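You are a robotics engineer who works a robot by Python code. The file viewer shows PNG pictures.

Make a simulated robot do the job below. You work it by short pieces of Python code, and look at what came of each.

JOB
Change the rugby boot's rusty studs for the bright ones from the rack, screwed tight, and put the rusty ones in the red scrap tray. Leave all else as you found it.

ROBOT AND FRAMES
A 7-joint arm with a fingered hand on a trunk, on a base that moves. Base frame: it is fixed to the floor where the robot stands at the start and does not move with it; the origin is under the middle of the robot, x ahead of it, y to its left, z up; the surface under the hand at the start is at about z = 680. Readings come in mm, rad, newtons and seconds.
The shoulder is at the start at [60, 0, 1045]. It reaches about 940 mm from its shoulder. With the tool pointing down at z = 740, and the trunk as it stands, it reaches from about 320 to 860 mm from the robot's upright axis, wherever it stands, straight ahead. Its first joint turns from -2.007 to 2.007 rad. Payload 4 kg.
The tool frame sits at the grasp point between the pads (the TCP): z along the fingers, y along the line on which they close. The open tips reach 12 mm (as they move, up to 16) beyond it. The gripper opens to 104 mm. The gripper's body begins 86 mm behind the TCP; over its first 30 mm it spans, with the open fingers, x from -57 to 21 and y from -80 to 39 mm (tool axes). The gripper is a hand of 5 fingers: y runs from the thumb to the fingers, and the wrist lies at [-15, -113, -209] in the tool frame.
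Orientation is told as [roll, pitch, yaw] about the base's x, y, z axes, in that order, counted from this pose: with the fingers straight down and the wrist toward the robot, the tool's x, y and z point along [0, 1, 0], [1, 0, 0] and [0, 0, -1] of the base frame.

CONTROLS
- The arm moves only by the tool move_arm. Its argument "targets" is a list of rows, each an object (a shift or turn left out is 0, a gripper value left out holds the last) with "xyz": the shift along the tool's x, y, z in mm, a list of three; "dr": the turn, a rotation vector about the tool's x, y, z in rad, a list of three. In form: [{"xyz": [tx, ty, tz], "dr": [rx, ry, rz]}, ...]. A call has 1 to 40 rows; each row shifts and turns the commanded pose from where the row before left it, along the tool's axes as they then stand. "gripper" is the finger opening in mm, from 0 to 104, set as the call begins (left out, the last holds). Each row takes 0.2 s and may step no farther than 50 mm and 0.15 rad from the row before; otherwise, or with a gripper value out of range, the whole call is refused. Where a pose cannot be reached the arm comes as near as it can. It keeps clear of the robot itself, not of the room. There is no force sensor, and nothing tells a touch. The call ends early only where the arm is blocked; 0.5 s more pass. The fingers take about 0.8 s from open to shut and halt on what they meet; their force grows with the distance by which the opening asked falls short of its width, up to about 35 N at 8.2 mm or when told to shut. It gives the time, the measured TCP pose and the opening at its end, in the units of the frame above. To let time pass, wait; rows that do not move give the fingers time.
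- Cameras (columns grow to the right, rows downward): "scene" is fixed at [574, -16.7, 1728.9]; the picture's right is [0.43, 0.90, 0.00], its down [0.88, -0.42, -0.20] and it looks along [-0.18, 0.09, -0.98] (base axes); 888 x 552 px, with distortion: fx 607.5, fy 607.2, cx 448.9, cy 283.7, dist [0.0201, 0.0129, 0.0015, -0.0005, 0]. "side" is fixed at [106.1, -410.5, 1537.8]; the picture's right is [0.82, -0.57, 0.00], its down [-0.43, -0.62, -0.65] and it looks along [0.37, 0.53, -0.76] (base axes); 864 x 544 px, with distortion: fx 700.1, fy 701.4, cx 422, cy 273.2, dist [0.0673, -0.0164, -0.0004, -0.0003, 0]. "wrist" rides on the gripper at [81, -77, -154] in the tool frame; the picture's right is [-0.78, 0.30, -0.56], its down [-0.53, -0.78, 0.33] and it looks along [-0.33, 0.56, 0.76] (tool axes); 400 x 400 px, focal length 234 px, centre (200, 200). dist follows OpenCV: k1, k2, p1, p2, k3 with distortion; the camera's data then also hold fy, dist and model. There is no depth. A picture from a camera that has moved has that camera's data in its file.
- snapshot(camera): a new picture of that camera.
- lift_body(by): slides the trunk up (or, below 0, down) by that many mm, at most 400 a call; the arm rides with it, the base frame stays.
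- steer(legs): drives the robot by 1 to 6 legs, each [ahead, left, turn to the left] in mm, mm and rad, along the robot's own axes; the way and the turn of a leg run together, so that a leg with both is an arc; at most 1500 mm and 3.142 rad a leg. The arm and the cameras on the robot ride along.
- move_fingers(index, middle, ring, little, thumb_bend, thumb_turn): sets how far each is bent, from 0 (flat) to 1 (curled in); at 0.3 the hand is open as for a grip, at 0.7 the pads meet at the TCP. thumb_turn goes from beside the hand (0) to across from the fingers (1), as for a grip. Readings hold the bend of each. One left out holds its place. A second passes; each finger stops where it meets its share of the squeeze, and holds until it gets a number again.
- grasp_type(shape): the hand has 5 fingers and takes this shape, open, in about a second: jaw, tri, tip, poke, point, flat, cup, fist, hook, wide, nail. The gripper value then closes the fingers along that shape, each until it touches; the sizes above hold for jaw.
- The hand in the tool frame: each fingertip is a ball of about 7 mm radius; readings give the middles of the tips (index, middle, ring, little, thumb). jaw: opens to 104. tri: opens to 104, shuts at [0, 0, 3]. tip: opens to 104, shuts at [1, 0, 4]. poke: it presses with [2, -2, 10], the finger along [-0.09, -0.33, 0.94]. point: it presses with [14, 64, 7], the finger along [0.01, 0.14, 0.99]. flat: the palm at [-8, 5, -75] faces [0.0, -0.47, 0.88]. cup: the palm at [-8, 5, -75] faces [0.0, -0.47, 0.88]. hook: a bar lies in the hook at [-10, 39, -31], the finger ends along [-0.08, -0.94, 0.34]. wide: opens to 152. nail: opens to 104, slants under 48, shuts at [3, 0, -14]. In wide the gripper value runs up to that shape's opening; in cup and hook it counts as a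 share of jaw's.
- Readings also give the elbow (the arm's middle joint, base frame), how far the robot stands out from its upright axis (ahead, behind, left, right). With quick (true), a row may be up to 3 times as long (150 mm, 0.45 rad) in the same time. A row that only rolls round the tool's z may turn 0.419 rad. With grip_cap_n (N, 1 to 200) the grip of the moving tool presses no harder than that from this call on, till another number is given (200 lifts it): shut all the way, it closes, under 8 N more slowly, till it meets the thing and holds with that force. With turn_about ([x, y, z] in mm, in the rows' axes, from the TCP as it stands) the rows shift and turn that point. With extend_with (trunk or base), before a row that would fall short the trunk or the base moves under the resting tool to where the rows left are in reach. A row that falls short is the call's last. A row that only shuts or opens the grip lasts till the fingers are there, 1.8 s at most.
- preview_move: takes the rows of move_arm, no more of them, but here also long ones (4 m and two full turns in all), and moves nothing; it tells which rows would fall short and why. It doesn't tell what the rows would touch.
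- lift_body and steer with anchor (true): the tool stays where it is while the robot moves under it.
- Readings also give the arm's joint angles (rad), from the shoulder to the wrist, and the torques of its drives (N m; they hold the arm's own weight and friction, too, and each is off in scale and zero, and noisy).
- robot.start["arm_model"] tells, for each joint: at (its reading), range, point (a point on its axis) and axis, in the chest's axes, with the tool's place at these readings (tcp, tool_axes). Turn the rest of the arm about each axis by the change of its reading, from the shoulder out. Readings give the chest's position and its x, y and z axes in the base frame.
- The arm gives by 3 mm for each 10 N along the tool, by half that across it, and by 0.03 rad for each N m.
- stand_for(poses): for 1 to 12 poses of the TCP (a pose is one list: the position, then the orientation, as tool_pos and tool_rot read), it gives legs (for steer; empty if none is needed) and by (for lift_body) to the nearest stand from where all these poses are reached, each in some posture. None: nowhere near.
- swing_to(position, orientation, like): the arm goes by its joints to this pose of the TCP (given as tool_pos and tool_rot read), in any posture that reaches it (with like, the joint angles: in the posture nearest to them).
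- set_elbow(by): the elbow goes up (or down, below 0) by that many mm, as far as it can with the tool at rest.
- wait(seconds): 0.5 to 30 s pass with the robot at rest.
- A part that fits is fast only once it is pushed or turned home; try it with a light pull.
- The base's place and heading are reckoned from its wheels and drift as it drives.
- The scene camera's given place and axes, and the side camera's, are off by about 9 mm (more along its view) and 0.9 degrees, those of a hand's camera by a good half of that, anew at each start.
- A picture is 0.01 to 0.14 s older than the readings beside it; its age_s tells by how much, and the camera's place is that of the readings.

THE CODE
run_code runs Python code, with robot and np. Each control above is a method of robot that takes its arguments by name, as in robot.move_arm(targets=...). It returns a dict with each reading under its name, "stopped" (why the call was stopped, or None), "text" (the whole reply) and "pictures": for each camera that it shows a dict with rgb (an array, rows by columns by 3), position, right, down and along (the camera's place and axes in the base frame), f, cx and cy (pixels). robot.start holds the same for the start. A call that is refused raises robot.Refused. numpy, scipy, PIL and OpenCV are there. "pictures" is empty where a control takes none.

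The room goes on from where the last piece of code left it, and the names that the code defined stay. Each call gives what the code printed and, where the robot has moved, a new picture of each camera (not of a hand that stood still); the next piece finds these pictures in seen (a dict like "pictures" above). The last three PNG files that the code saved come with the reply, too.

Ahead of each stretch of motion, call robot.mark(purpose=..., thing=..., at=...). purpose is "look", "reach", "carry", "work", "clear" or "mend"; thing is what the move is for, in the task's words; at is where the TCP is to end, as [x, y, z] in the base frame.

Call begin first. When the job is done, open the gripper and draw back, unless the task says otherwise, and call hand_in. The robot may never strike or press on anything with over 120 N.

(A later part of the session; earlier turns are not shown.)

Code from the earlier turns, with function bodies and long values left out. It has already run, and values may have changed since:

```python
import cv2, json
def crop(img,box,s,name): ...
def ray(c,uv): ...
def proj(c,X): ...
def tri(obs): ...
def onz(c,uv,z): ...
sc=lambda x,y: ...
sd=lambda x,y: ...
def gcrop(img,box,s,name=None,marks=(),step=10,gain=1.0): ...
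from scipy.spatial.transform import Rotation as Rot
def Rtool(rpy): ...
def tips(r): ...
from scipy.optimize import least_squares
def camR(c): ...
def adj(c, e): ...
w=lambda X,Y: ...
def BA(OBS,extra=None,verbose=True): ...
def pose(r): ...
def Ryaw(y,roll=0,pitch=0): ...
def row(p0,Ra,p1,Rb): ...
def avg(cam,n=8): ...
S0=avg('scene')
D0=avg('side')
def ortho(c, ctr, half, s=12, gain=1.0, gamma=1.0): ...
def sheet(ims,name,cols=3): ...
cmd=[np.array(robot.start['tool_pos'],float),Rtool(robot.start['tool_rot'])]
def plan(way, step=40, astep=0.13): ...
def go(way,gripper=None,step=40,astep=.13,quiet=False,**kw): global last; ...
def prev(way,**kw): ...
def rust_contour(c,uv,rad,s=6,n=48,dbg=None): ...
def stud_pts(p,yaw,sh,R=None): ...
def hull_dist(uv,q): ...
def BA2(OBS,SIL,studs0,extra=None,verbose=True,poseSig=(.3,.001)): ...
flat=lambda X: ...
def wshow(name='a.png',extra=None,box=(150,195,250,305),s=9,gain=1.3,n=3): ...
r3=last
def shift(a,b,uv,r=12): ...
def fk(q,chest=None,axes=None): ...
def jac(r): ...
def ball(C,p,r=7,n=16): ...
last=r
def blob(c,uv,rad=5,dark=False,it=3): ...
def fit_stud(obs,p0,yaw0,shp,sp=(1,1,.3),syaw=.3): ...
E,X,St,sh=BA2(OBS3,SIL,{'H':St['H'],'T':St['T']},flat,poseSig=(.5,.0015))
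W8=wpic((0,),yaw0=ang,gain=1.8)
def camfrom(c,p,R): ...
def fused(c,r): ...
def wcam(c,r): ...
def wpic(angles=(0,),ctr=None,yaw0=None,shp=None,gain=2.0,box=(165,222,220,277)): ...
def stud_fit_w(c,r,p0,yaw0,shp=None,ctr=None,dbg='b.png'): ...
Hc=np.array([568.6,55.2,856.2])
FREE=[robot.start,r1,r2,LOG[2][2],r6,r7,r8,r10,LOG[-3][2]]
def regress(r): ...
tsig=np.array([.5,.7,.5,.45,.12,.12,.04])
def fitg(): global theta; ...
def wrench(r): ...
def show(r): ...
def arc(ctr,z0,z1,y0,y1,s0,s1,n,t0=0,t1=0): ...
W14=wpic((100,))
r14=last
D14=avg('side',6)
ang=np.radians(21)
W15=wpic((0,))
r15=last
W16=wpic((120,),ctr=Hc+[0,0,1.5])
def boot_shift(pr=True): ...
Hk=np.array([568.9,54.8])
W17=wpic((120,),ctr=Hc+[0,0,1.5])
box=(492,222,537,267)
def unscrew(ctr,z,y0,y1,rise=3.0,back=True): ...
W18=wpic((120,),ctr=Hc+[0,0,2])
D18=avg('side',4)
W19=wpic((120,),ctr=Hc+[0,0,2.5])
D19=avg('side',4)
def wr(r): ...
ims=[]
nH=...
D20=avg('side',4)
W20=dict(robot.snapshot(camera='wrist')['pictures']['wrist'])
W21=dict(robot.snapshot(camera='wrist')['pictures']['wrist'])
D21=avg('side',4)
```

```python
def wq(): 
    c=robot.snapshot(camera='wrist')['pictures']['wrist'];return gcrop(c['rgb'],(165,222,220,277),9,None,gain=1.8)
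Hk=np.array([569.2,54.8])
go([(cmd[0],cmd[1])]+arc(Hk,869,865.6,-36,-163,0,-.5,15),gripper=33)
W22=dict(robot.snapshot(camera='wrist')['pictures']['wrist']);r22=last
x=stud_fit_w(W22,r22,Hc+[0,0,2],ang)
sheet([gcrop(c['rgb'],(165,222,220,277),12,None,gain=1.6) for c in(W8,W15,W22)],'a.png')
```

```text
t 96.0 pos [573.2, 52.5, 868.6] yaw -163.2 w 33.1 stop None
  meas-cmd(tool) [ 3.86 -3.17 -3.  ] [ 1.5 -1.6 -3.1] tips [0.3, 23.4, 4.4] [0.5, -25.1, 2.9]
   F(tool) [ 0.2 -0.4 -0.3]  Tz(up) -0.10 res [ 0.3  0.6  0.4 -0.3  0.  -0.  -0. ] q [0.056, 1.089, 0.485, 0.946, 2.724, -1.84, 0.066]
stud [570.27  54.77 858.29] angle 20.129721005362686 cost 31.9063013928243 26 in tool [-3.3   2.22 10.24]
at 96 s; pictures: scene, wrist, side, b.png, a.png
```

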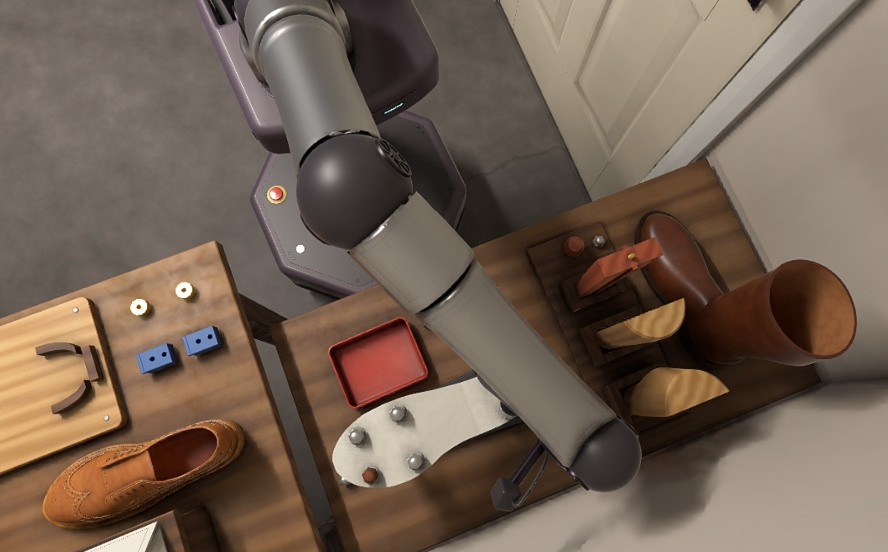

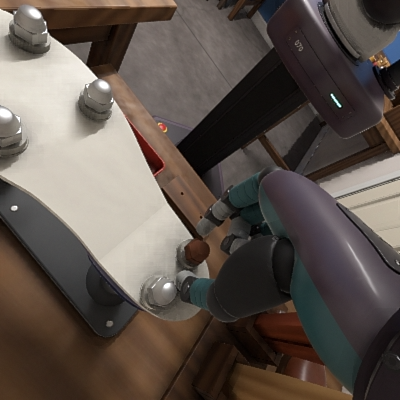

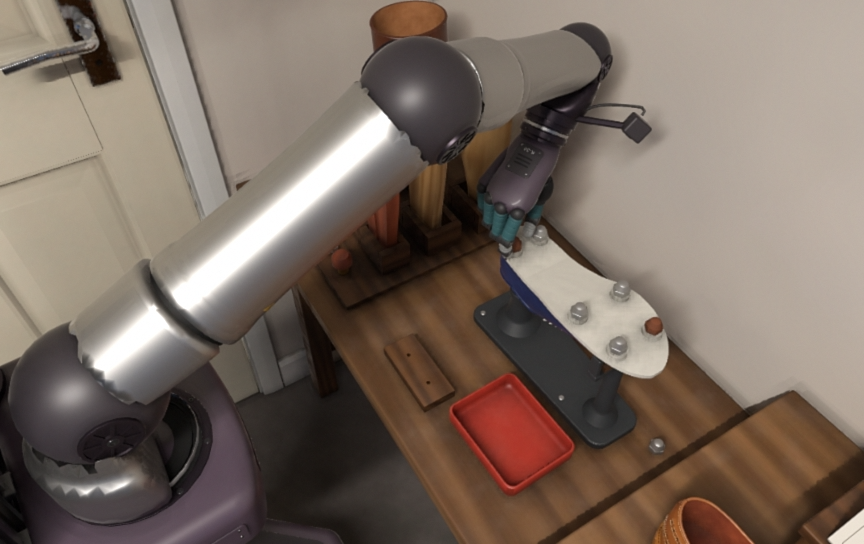

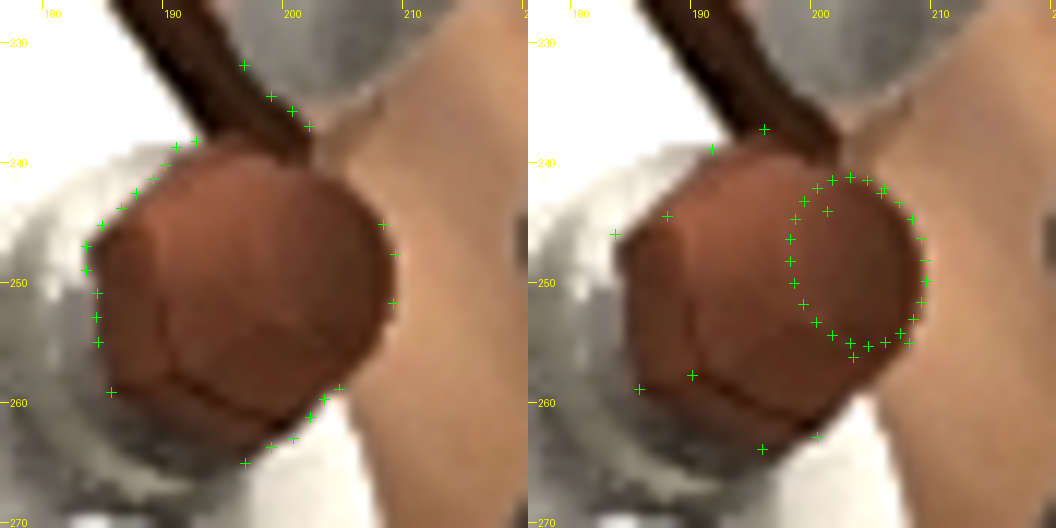

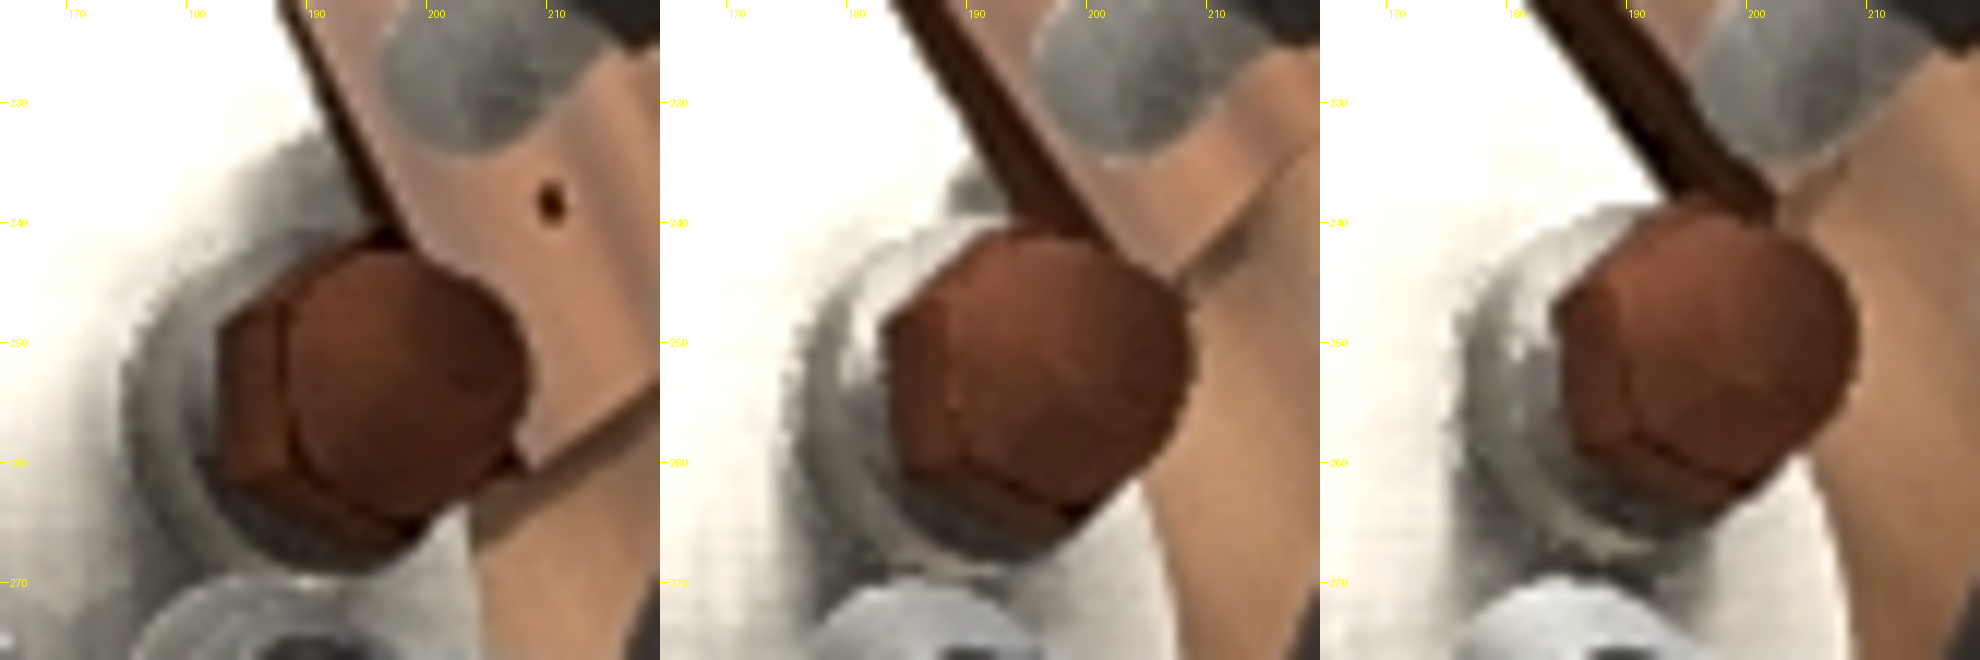

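```python
def sync(c=None):
    c=dict(robot.snapshot(camera='wrist')['pictures']['wrist']) if c is None else c
    p,R=fused(c,last);print('sync',p-cmd[0],np.round(Rot.from_matrix(R@cmd[1].T).as_rotvec()*1000,1));cmd[0]=p.copy()
    return c
sync(W22);FREE+=[r15,r22];fitg()
Hk=np.array([569.6,54.9])
go(arc(Hk,865.3,865.3,-163,-161,0,0,1))
go([(cmd[0],cmd[1])],gripper=0,grip_cap_n=14)
r=go(arc(Hk,865.3,867.3,-161,-36,-.5,-1.2,15));nH+=1
W23=dict(robot.snapshot(camera='wrist')['pictures']['wrist']);r23=last
sheet([gcrop(c['rgb'],(165,222,220,277),9,None,gain=2) for c in(W20,W23)],'a.png');boot_shift()
# finger joints in the tool frame
p,R=fused(W14,r14)
for n,(a,b) in {'DIP':((205,230),(527,248.5))}.items():
    Xj,e=tri([(wcam(W14,r14),a),(adj(D14,E['side']),b)]);print(n,R.T@(Xj-p),e)
```

```text
sync [ 4.28 -3.03  2.93] [ 1.  -2.2 -2.7]
rms [0.38 0.47 0.18 0.3  0.05 0.07 0.05]
t 96.7 pos [568.0, 54.7, 865.2] yaw -161.4 w 33.1 stop None
  meas-cmd(tool) [-0.32  1.58  0.1 ] [ 1.3 -0.6 -7. ] tips [0.3, 23.4, 4.4] [0.5, -25.1, 2.9]
   F(tool) [-0.2 -0.2 -0.4]  Tz(up) 0.16 res [-0.7  0.6 -0.2 -0.4 -0.  -0.   0. ] q [0.051, 1.084, 0.489, 0.97, 2.712, -1.826, 0.052]
t 98.2 pos [568.4, 55.9, 864.6] yaw -161.3 w 14.5 stop None
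  meas-cmd(tool) [-1.33  0.82  0.7 ] [ 0.6  1.3 -6. ] tips [0.7, 13.0, 3.9] [0.4, -14.5, 2.6]
   F(tool) [ 0.5 -1.2 -1.2]  Tz(up) 0.02 res [-0.2 -0.2 -0.2  0.1 -0.   0.   0. ] q [0.051, 1.084, 0.489, 0.969, 2.712, -1.826, 0.052]
t 101.8 pos [568.6, 53.5, 865.7] yaw -36.1 w 13.1 stop None
  meas-cmd(tool) [-0.51  0.02  1.6 ] [-0.3  6.4 -1.7] tips [0.9, 12.8, 4.8] [2.1, -14.2, 2.9]
   F(tool) [ 3.6 -2.4 -1.1]  Tz(up) 0.14 res [ 0.  -0.9 -0.5  0.4 -0.   0.1  0. ] q [0.262, 0.681, 0.668, 1.845, 1.702, -0.86, -1.206]
boot px [array([0.28, 0.09], dtype=float32), array([0.54, 0.28], dtype=float32), array([0.42, 0.48], dtype=float32)]
DIP [-2.18 16.9   1.18] [3.2, 3.2]
at 102 s; pictures: scene, wrist, side, a.png
```

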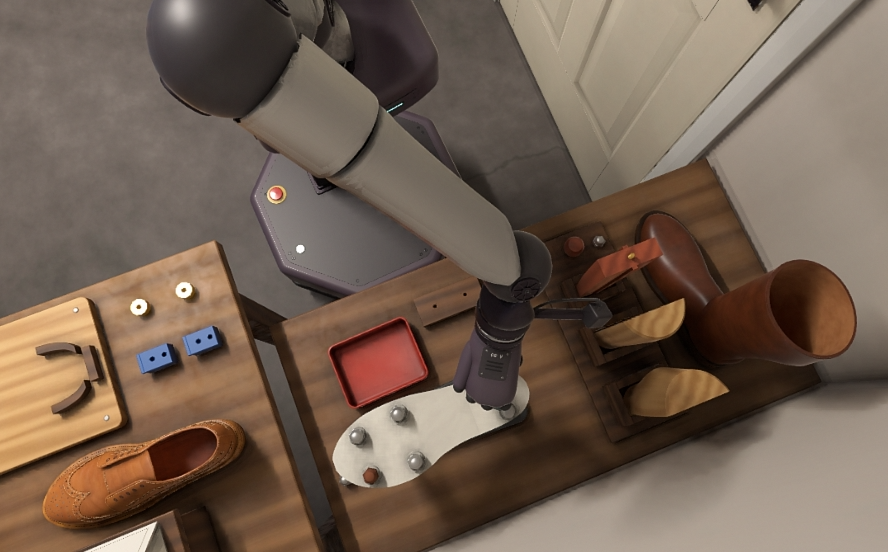

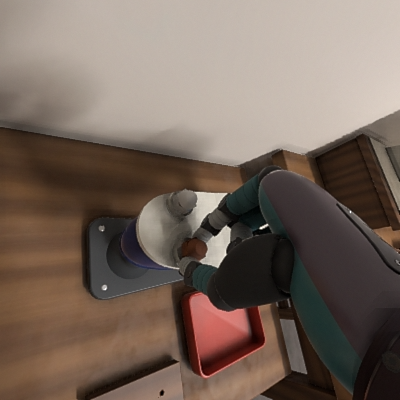

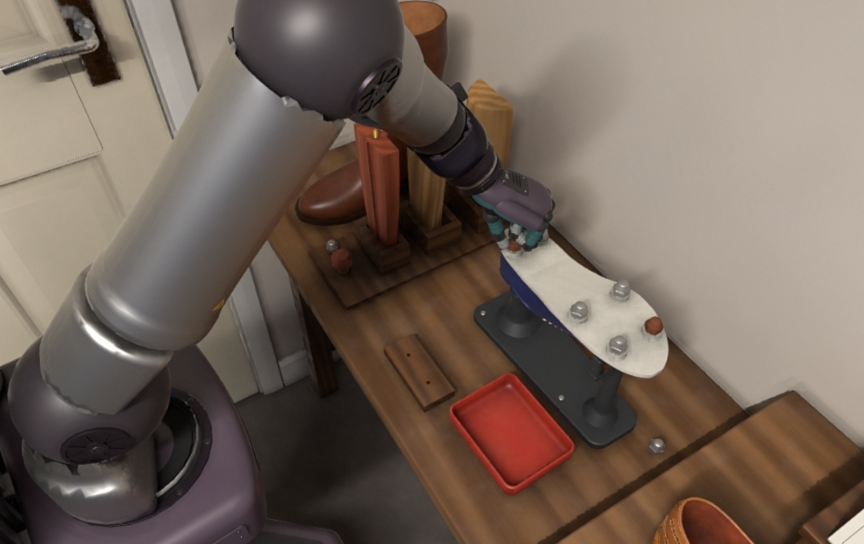

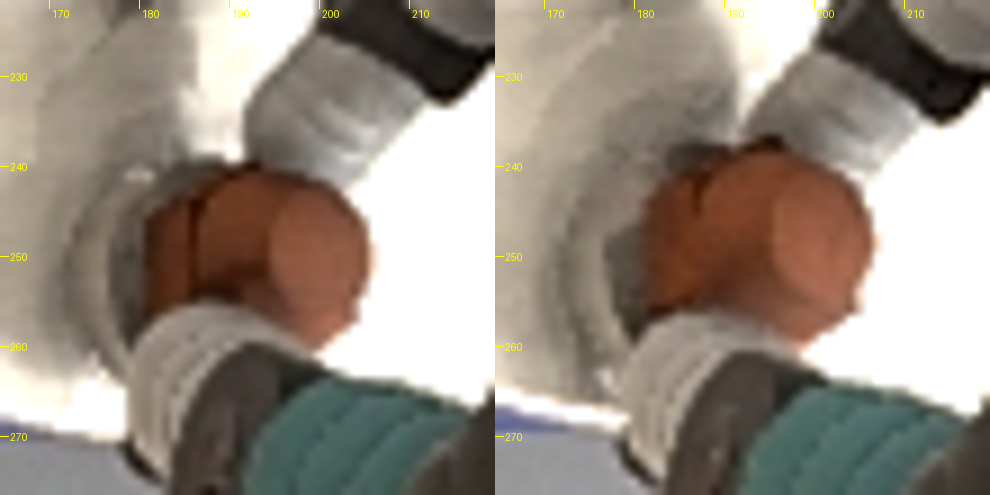

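```python
r=go([(cmd[0]+[0,0,2.5],cmd[1])])
W24=dict(robot.snapshot(camera='wrist')['pictures']['wrist'])
sheet([gcrop(c['rgb'],(165,222,220,277),9,None,gain=2) for c in(W23,W24)],'a.png')
```

```text
t 102.4 pos [568.6, 53.8, 866.2] yaw -36.1 w 12.7 stop None
  meas-cmd(tool) [-0.27 -0.14  3.6 ] [ 2.7  5.4 -1.7] tips [0.9, 12.8, 4.8] [1.5, -13.4, 3.5]
   F(tool) [ 2.9 -3.2 -5.9]  Tz(up) 0.11 res [ 0.2 -1.  -0.5  0.2  0.   0.1 -0. ] q [0.262, 0.679, 0.668, 1.845, 1.705, -0.859, -1.21]
at 102 s; pictures: scene, wrist, side, a.png
```

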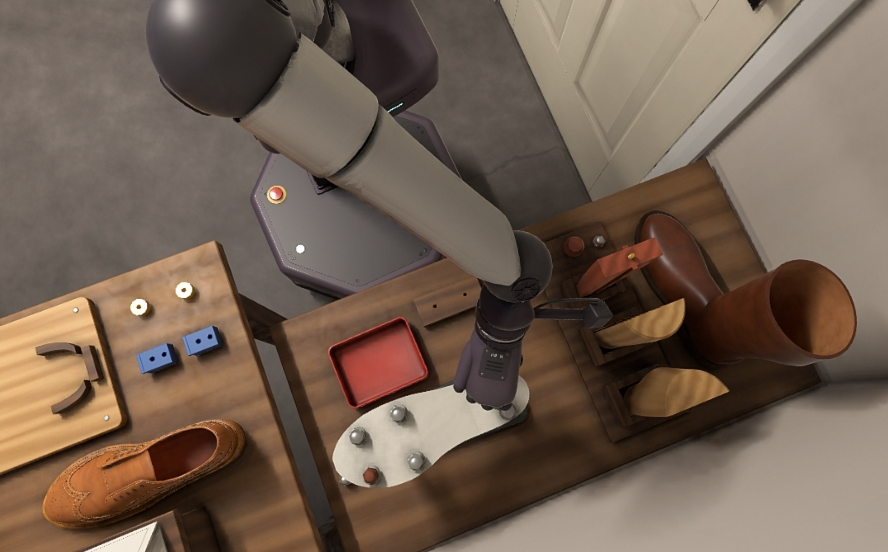

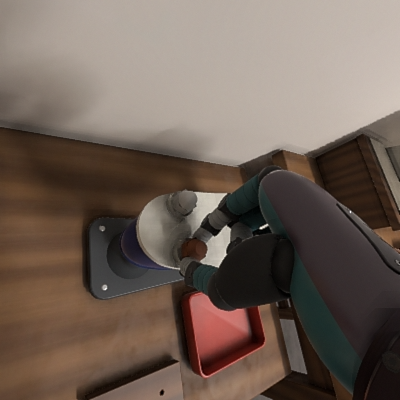

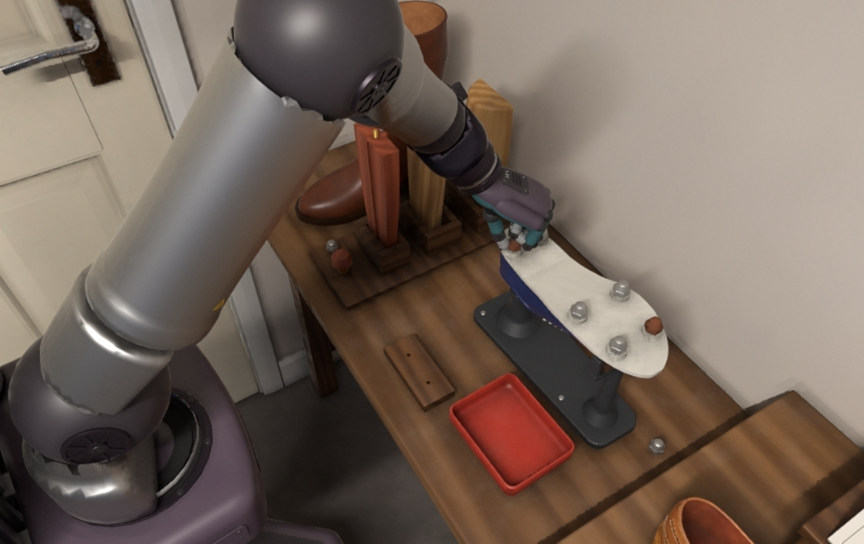

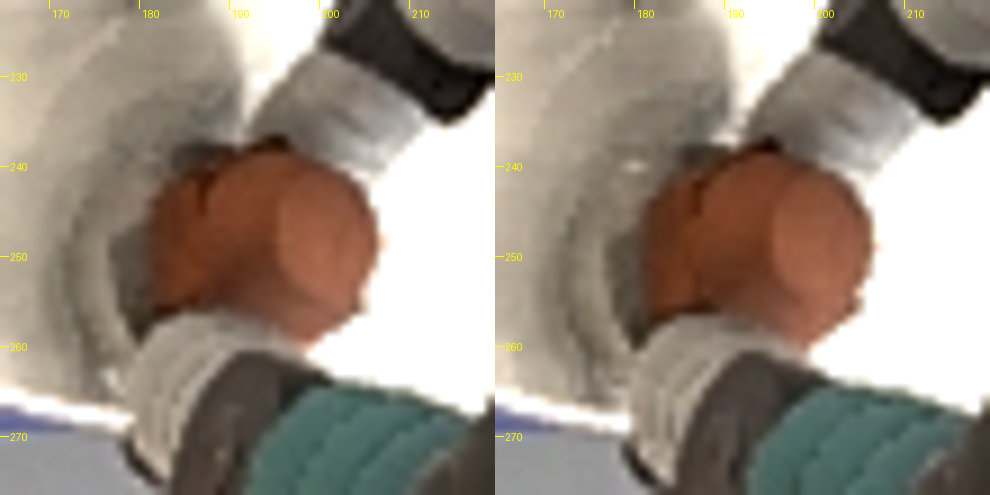

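```python
def unscrew(ctr,z,y0,y1,rise=4.0):
    yn=np.degrees(last['tool_rot'][2])
    go([(cmd[0]-[0,0,1.5],cmd[1])]+arc(ctr,z+.5,z,yn,y0,0,0,int(np.ceil(abs(yn-y0)/8.4))),gripper=33,quiet=True)
    c=dict(robot.snapshot(camera='wrist')['pictures']['wrist']);p,R=fused(c,last);d=p-cmd[0];cmd[0]=cmd[0]+.6*d;print('drift',d)
    go(arc(ctr,z,z,y0,y0,0,0,1),gripper=0,grip_cap_n=14,quiet=True)
    n=int(np.ceil(abs(y1-y0)/8.4));ym=y0+(y1-y0)*(n-4)/n
    return go(arc(ctr,z,z+1,y0,ym,-.5,-1.2,n-4)+arc(ctr,z+1,z+rise,ym,y1,-1.2,-1.2,4))
ims=[];z=865.8
for i in range(3):
    r=unscrew(Hk,z,-161,-36);nH+=1;z+=.33
    ims.append(wq())
    if wr(r)[0][2]>-3 or r['gripper_width']<8: break
sheet(ims,'a.png');print(nH)
```

```text
drift [ 1.57 -0.17 -0.35]
t 110.6 pos [569.0, 53.6, 867.4] yaw -36.7 w 10.6 stop None
  meas-cmd(tool) [-0.2   0.28  2.4 ] [ -1.    2.  -11.7] tips [0.6, 12.8, 4.6] [1.2, -14.1, 3.3]
   F(tool) [-0.3 -6.6 -9.7]  Tz(up) 0.11 res [-0.1 -0.8 -0.5  0.3 -0.   0.1  0. ] q [0.262, 0.681, 0.677, 1.848, 1.695, -0.876, -1.189]
drift [-0.36  0.27  1.61]
t 119.0 pos [566.3, 50.0, 868.4] yaw -36.6 w 8.5 stop None
  meas-cmd(tool) [-4.69  0.27  1.77] [ -5.5   7.7 -10.7] tips [15.0, 9.2, 4.2] [-3.7, -11.4, 1.7]
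   F(tool) [ 3.7 -5.5 -9.2]  Tz(up) 0.13 res [-0.3 -0.8 -0.7  0.3 -0.   0.1  0. ] q [0.271, 0.679, 0.686, 1.848, 1.702, -0.883, -1.204]
drift [-0.43  1.46  0.03]
t 128.4 pos [567.2, 53.8, 868.2] yaw -36.5 w 16.3 stop None
  meas-cmd(tool) [-1.11 -1.28  2.26] [-1.   2.  -8.7] tips [0.7, 14.7, 4.3] [0.5, -13.5, 1.6]
   F(tool) [-2.3  0.2 -8.1]  Tz(up) 0.06 res [-0.1 -0.8 -0.6  0.1  0.   0.1 -0. ] q [0.262, 0.674, 0.674, 1.848, 1.705, -0.867, -1.201]
11
at 128 s; pictures: scene, wrist, side, a.png
```

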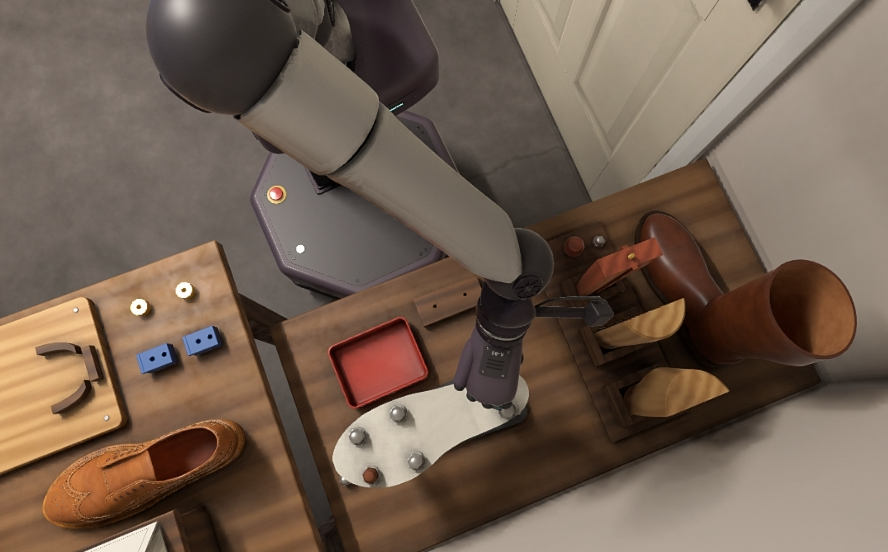

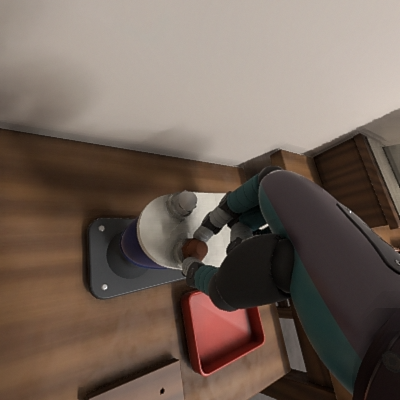

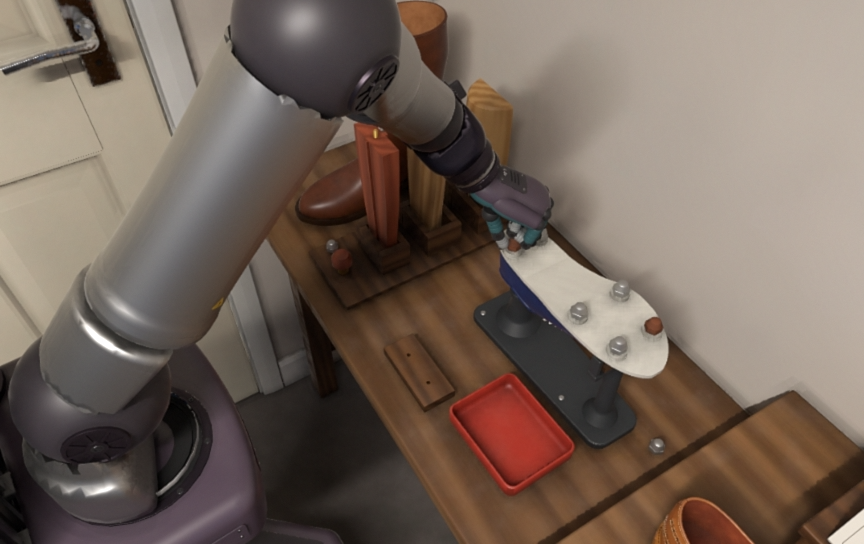

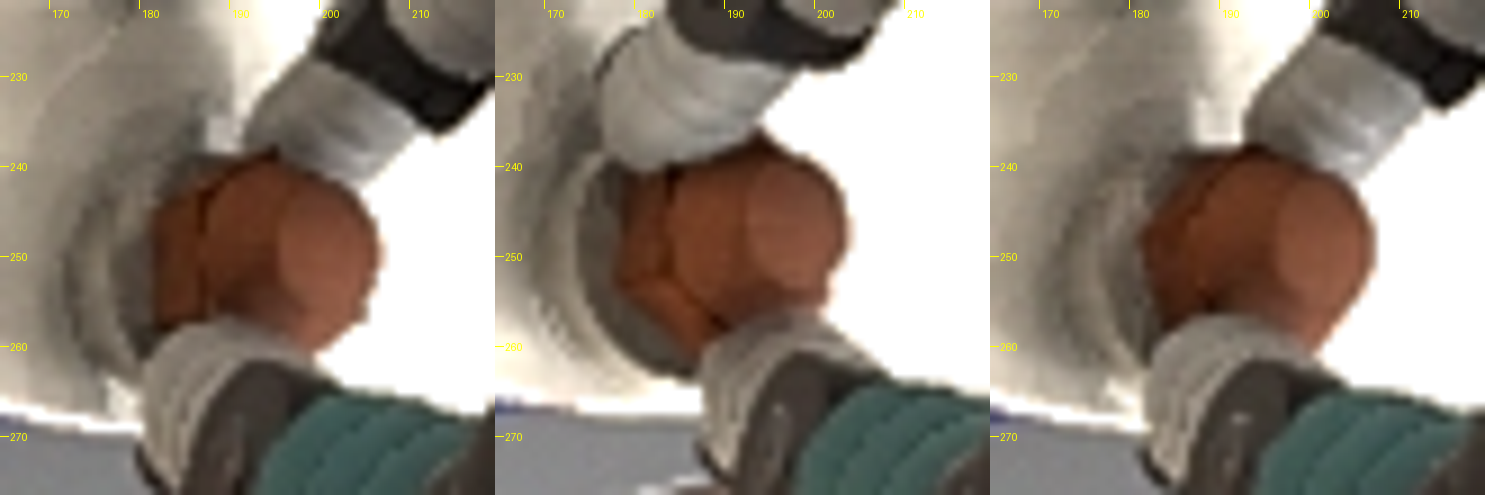

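```python
W25=dict(robot.snapshot(camera='wrist')['pictures']['wrist'])
def edge(c,p0,p1,ch=2,n=200):
    t=np.linspace(0,1,n);q=(np.array(p0)+t[:,None]*(np.array(p1)-np.array(p0))).astype(np.float32)
    g=cv2.remap(c['rgb'][...,ch].astype(np.float32),q[None,:,0],q[None,:,1],cv2.INTER_CUBIC)[0]
    d=np.abs(np.gradient(cv2.GaussianBlur(g[None],(0,0),3)[0]));j=np.argmax(d);w=np.clip(d-.5*d[j],0,None);w[np.abs(np.arange(n)-j)>n*2.0/np.linalg.norm(np.subtract(p1,p0))]=0
    return (w@q)/w.sum()
ims=[]
for n,c in dict(W14=W14,W16=W16,W17=W17,W18=W18,W19=W19,W20=W20,W23=W23,W25=W25).items():
    top=max(edge(c,(196,v),(212,v))[0] for v in(247,248,249,250,251,252))
    heel=min(edge(c,(127,v),(143,v))[0] for v in range(218,234,2))
    print(n,round(top,2),round(heel,2),round(top-heel,2))
    ims.append(gcrop(c['rgb'],(int(heel)+25,228,int(heel)+80,273),8,None,gain=1.7))
sheet(ims,'a.png',4)
```

```text
W14 201.56 130.47 71.09
W16 205.72 135.27 70.45
W17 206.45 136.41 70.04
W18 206.18 135.4 70.78
W19 206.45 136.38 70.07
W20 206.2 136.23 69.97
W23 207.19 135.45 71.73
W25 207.45 136.39 71.06
at 128 s; pictures: a.png
```

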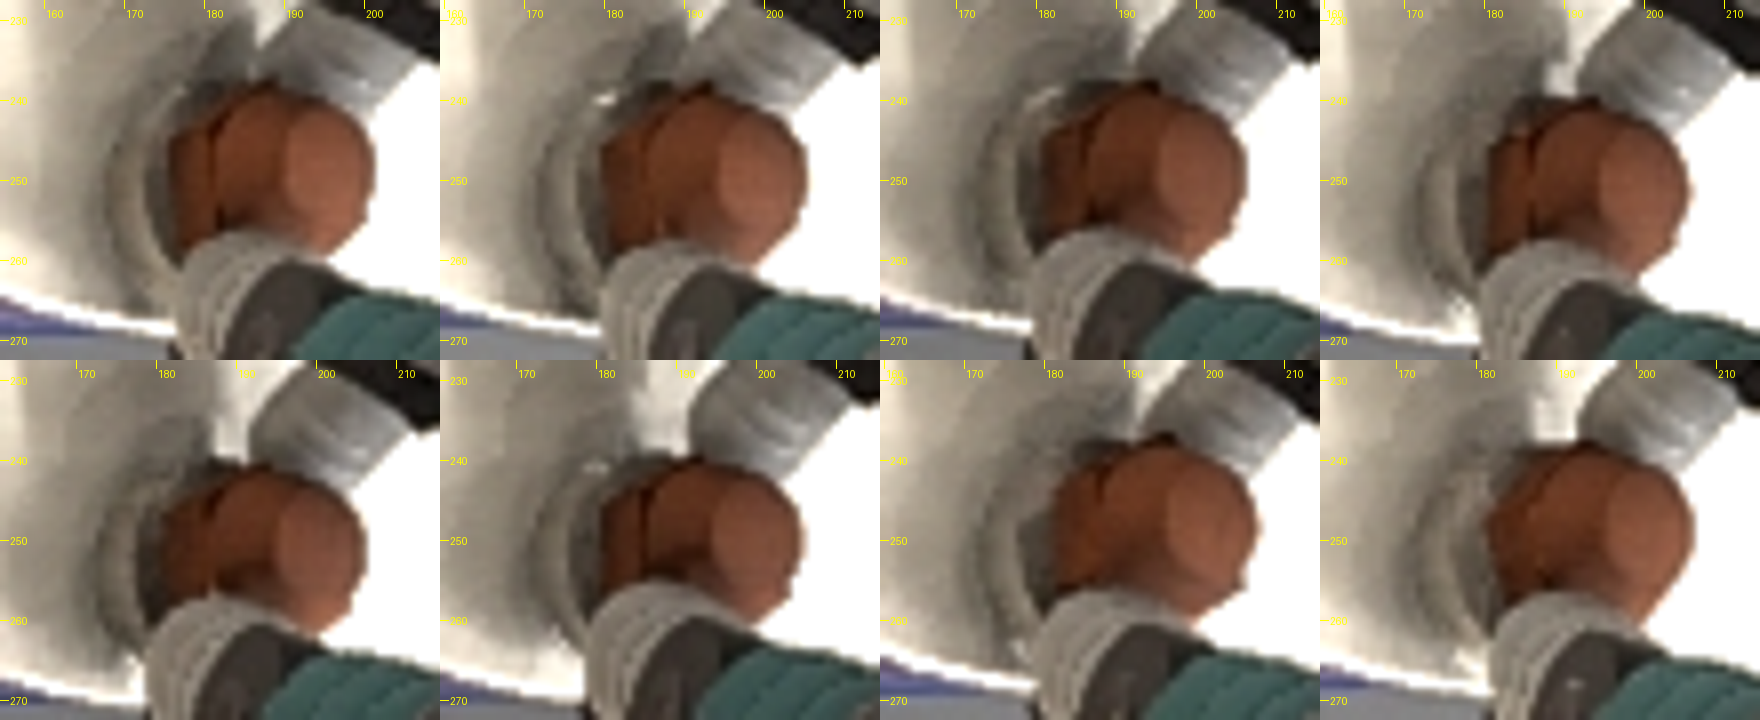

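```python
CAP=10
def unscrew(ctr,z,y0,y1,rise=3.5):
    global Wopen
    yn=np.degrees(last['tool_rot'][2])
    go([(cmd[0]-[0,0,1.5],cmd[1])]+arc(ctr,z+.5,z,yn,y0,0,0,int(np.ceil(abs(yn-y0)/8.4))),gripper=33,quiet=True)
    c=dict(robot.snapshot(camera='wrist')['pictures']['wrist']);p,R=fused(c,last);d=p-cmd[0];cmd[0]=cmd[0]+.6*d;print('drift',d);Wopen=c
    go(arc(ctr,z,z,y0,y0,0,0,1),gripper=0,grip_cap_n=CAP,quiet=True)
    n=int(np.ceil(abs(y1-y0)/8.4));ym=y0+(y1-y0)*(n-4)/n
    return go(arc(ctr,z,z+1,y0,ym,-.5,-.8,n-4)+arc(ctr,z+1,z+rise,ym,y1,-.8,-.8,4))
z=866.8
r=unscrew(Hk,z,-148,-36);nH+=1
sheet([gcrop(Wopen['rgb'],(165,222,220,277),9,None,gain=1.6),wq()],'a.png')
```

```text
drift [-0.64 -0.62  1.65]
t 136.5 pos [567.8, 55.1, 870.3] yaw -36.3 w 12.5 stop None
  meas-cmd(tool) [-0.11 -1.57  0.01] [-0.3  6.4 -5.7] tips [1.6, 13.7, 4.5] [1.2, -13.8, 3.3]
   F(tool) [-0.2  0.5  0. ]  Tz(up) 0.08 res [ 0.3 -0.7 -0.5 -0.2  0.1  0.1 -0. ] q [0.265, 0.67, 0.681, 1.845, 1.716, -0.874, -1.215]
at 136 s; pictures: scene, wrist, side, a.png
```

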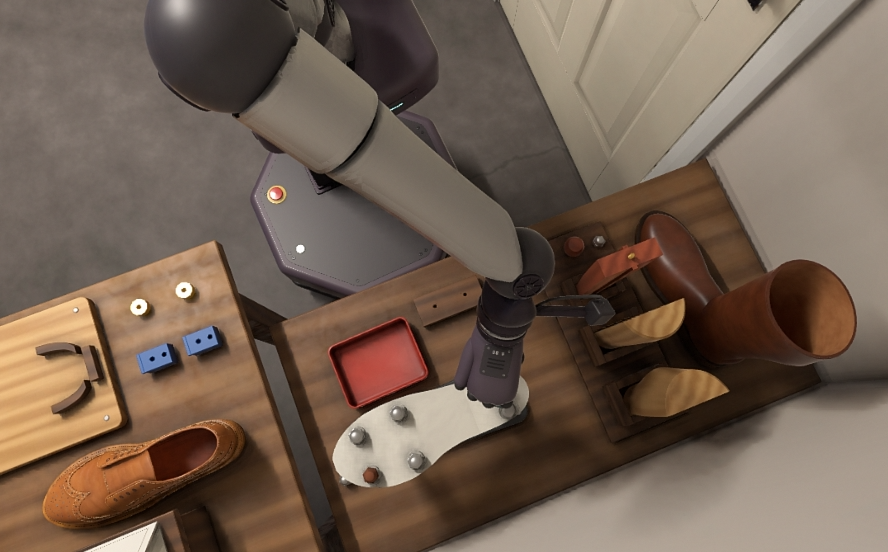

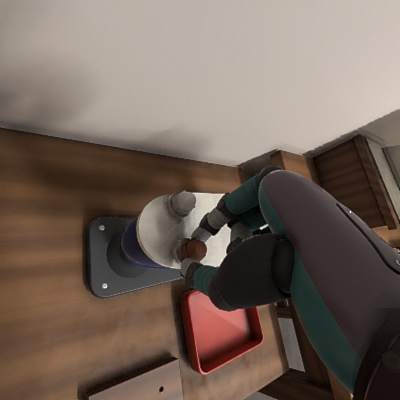

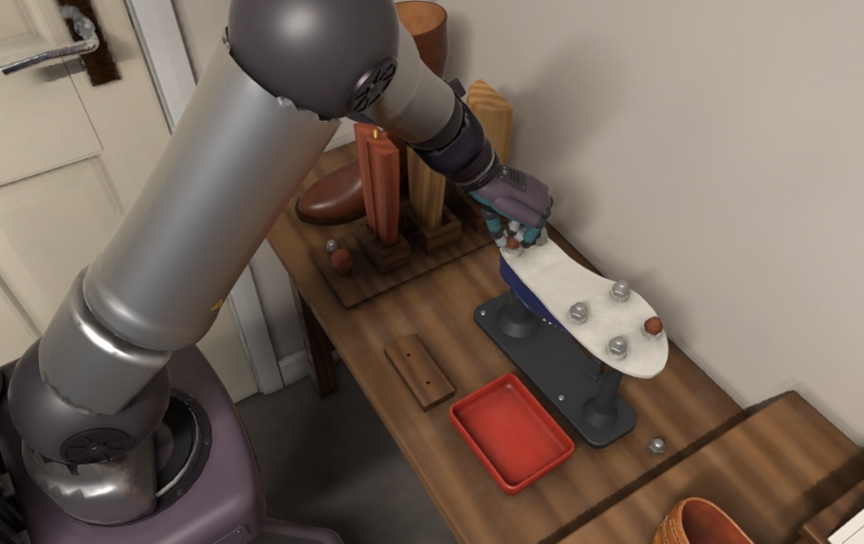

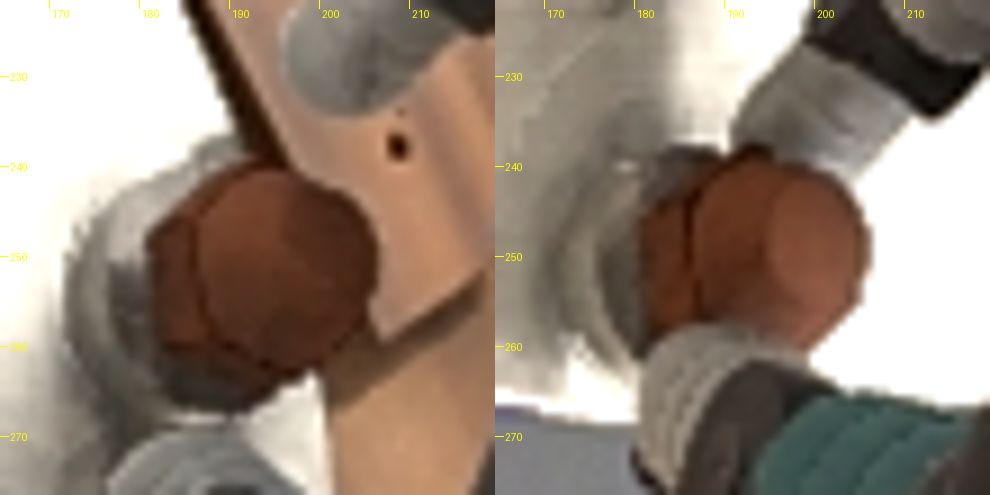

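```python
robot.mark(purpose='carry',thing='rusty heel stud',at=[455,-85,720])
rfree=last
r=go([(cmd[0]+[0,0,6],cmd[1],3),(cmd[0]+[0,0,24],cmd[1],9)])
W26=avg('wrist',4);r26=last;D26=avg('side',4)
gcrop(W26['rgb'],(145,215,225,285),12,'a.png',gain=1.5)
gcrop(D26['rgb'],(488,210,543,270),16,'b.png',gain=1.2)
```

```text
t 137.8 pos [569.4, 53.0, 894.5] yaw -36.4 w 11.4 stop None
  meas-cmd(tool) [-0.85  0.96 -0.21] [ 5.4  2.3 -7.7] tips [3.4, 4.7, 0.9] [0.5, -7.1, 0.7]
   F(tool) [0.2 0.2 0.7]  Tz(up) -0.03 res [ 0.2 -0.6 -0.2  0.4 -0.   0.   0. ] q [0.293, 0.623, 0.712, 1.834, 1.778, -0.881, -1.281]
wrist diff 2.4831791666666665
side diff 0.838799104711329
at 138 s; pictures: scene, wrist, side, a.png, b.png
```

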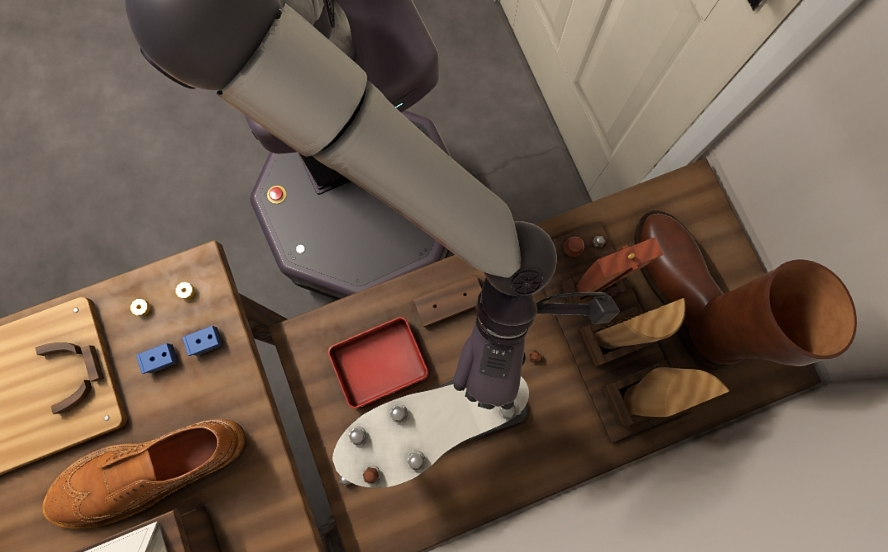

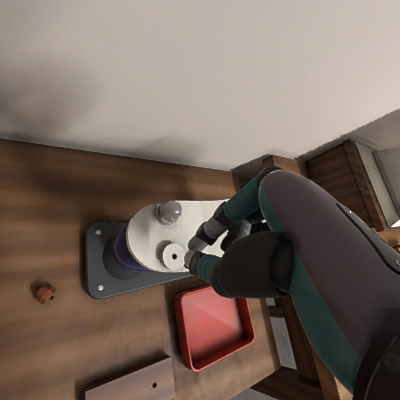

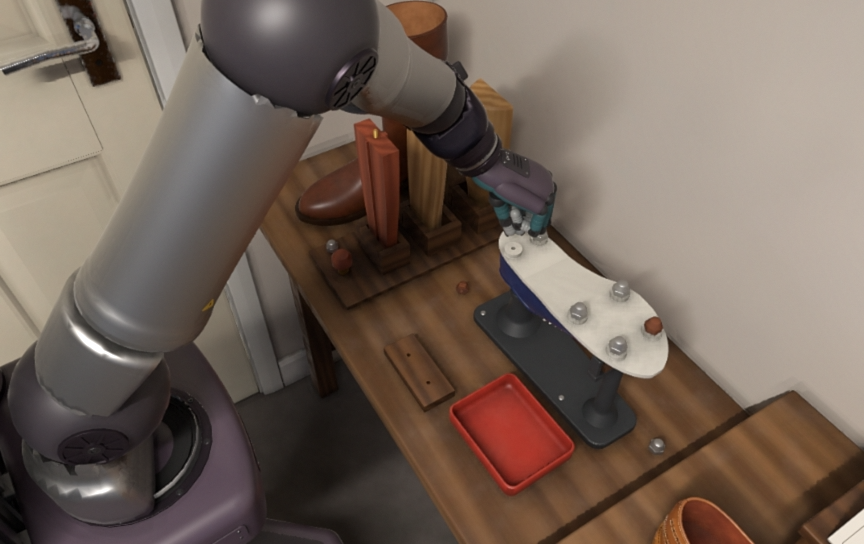

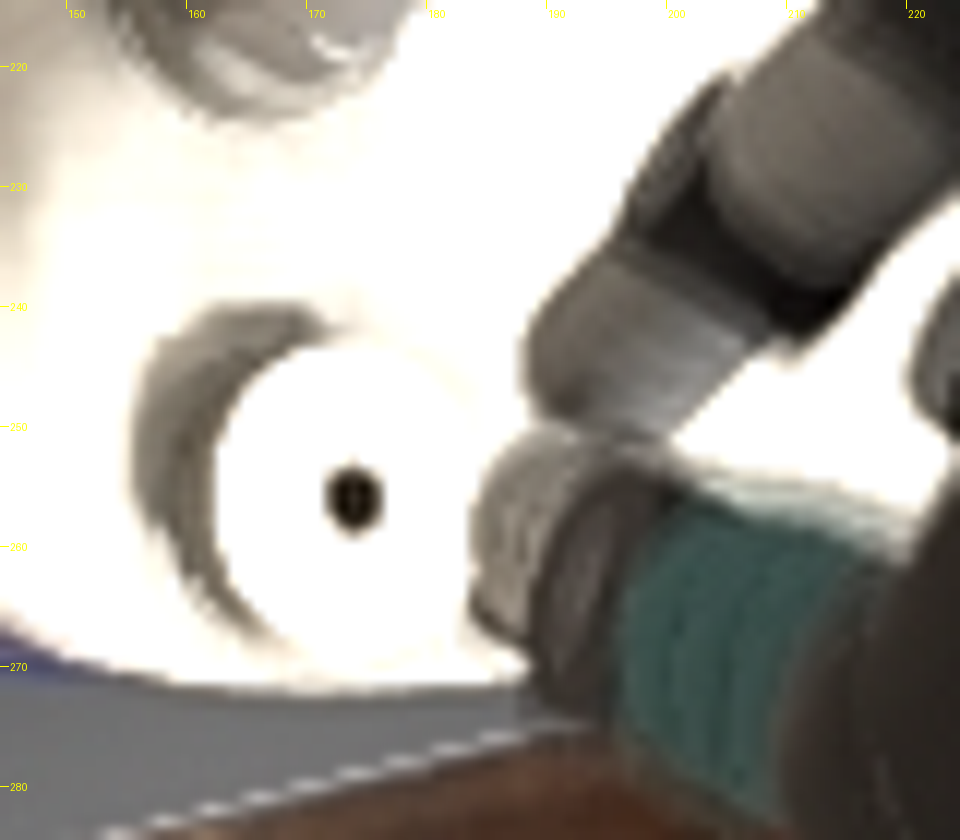

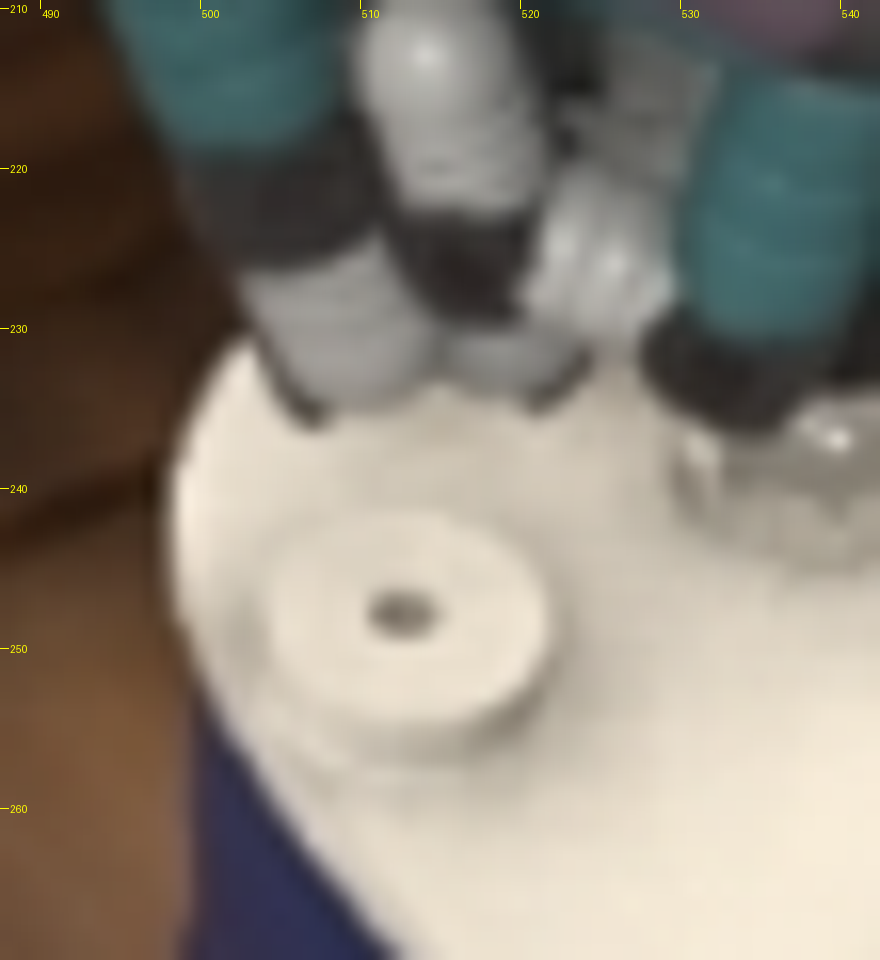

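```python
S26=avg('scene',6);D26=avg('side',6)
Cs=adj(S26,E['scene']);Cd=adj(D26,E['side']);Cw=wcam(W26,r26)
hw=blob(W26,(174,256),5,True);hd=blob(D26,(512.8,248),4,True)
print('hole',tri([(Cw,hw),(Cd,hd)]),onz(Cw,hw,856.2),onz(Cd,hd,856.2))
print('fallen',tri([(Cs,(536,356)),(Cd,(462.5,287.5)),(Cw,(45,293))]))
sheet([gcrop(S26['rgb'],(521,341,551,371),16,None,gain=2),gcrop(D26['rgb'],(447,272,477,302),16,None,gain=2),gcrop(W26['rgb'],(25,273,65,313),12,None,gain=2)],'a.png')
print(r26['bend'],rfree['bend'],r23['bend'],r3['bend'])
```

```text
scene diff 0.7981833735909822
side diff 0.8394033394607843
hole (array([568.65,  54.11, 856.61]), [0.8, 0.8]) [569.36  53.41 856.2 ] [568.1   54.58 856.2 ]
fallen (array([562.8 , 147.59, 686.19]), [1.8, 0.5, 1.8])
[0.72, 1.0, 1.0, 1.0, 0.66, 1.0] [0.64, 1.0, 1.0, 1.0, 0.65, 1.0] [0.64, 1.0, 1.0, 1.0, 0.65, 1.0] [0.66, 0.97, 0.99, 1.0, 0.64, 1.0]
at 138 s; pictures: a.png
```

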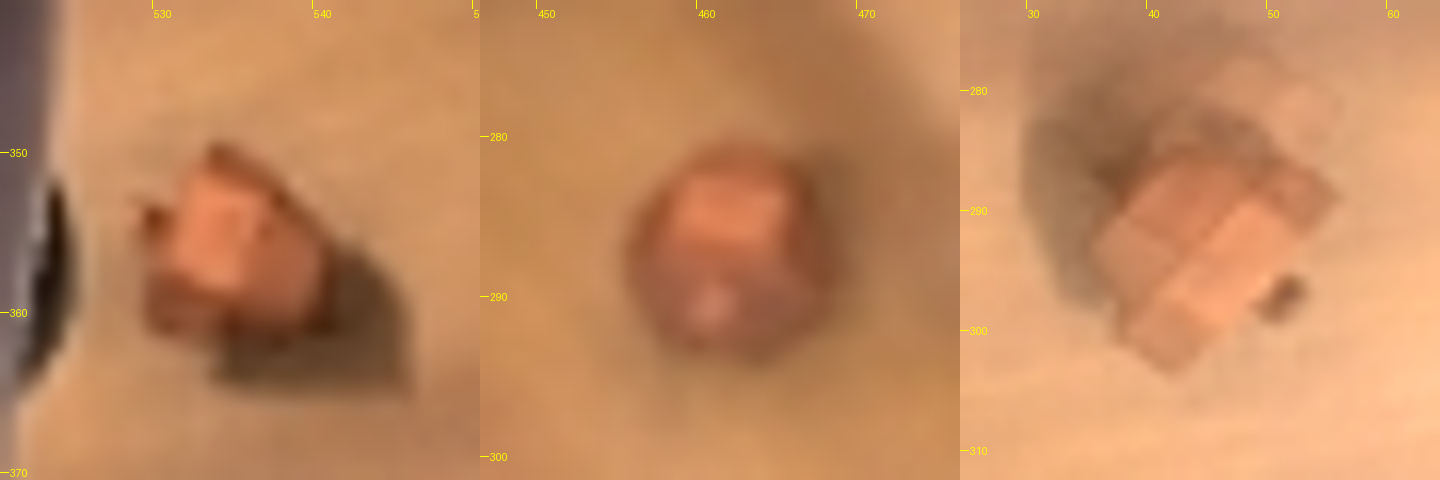

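```python
def lying(p,az):
    a=np.array([np.cos(az),np.sin(az),0]);R=np.array([[0,0,1.],np.cross(a,[0,0,1.]),a]).T
    return stud_pts(p,0,sh,R)
q_s=np.array([(533.5,349.4),(536,351),(538.5,353.2),(541.3,356),(540.8,359),(539,361.5),(536,361.5),(532.5,361.6),(529.5,360.5),(530.4,357),(532,352)])
q_d=np.array([(455.5,287.5),(456.7,284),(459,281.3),(463,280.2),(466.5,281.8),(468.5,286),(468.8,290),(464.5,294),(459,293.3),(456.5,290.5)])
q_w=np.array([(35.5,293),(39,288),(43.5,284.5),(47.5,284.8),(51.5,284.7),(56,288.8),(52.5,293.5),(47.5,299),(42,304),(37.5,300),(37.3,296)])
def f(x):
    Q=lying(x[:3],x[3]);return np.concatenate([hull_dist(proj(C,Q),q) for C,q in((Cs,q_s),(Cd,q_d),(Cw,q_w))])
s=least_squares(f,[560,145,687,.73],loss='soft_l1');print(s.x,np.degrees(s.x[3]),np.abs(s.fun).max());FL=s.x
Q=lying(FL[:3],FL[3])
sheet([gcrop(S26['rgb'],(521,341,551,371),16,None,proj(Cs,Q),gain=2),gcrop(D26['rgb'],(447,272,477,302),16,None,proj(Cd,Q),gain=2),gcrop(W26['rgb'],(25,273,65,313),12,None,proj(Cw,Q),gain=2)],'a.png')
gcrop(S0['rgb'],(480,215,750,450),4,'b.png',gain=1.6,step=20)
gcrop(D0['rgb'],(300,70,560,330),4,'c.png',gain=1.6,step=20)
```

```text
[558.58 142.1  688.24   0.76] 43.405757213793684 1.5606379299307065
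at 138 s; pictures: a.png, b.png, c.png
```

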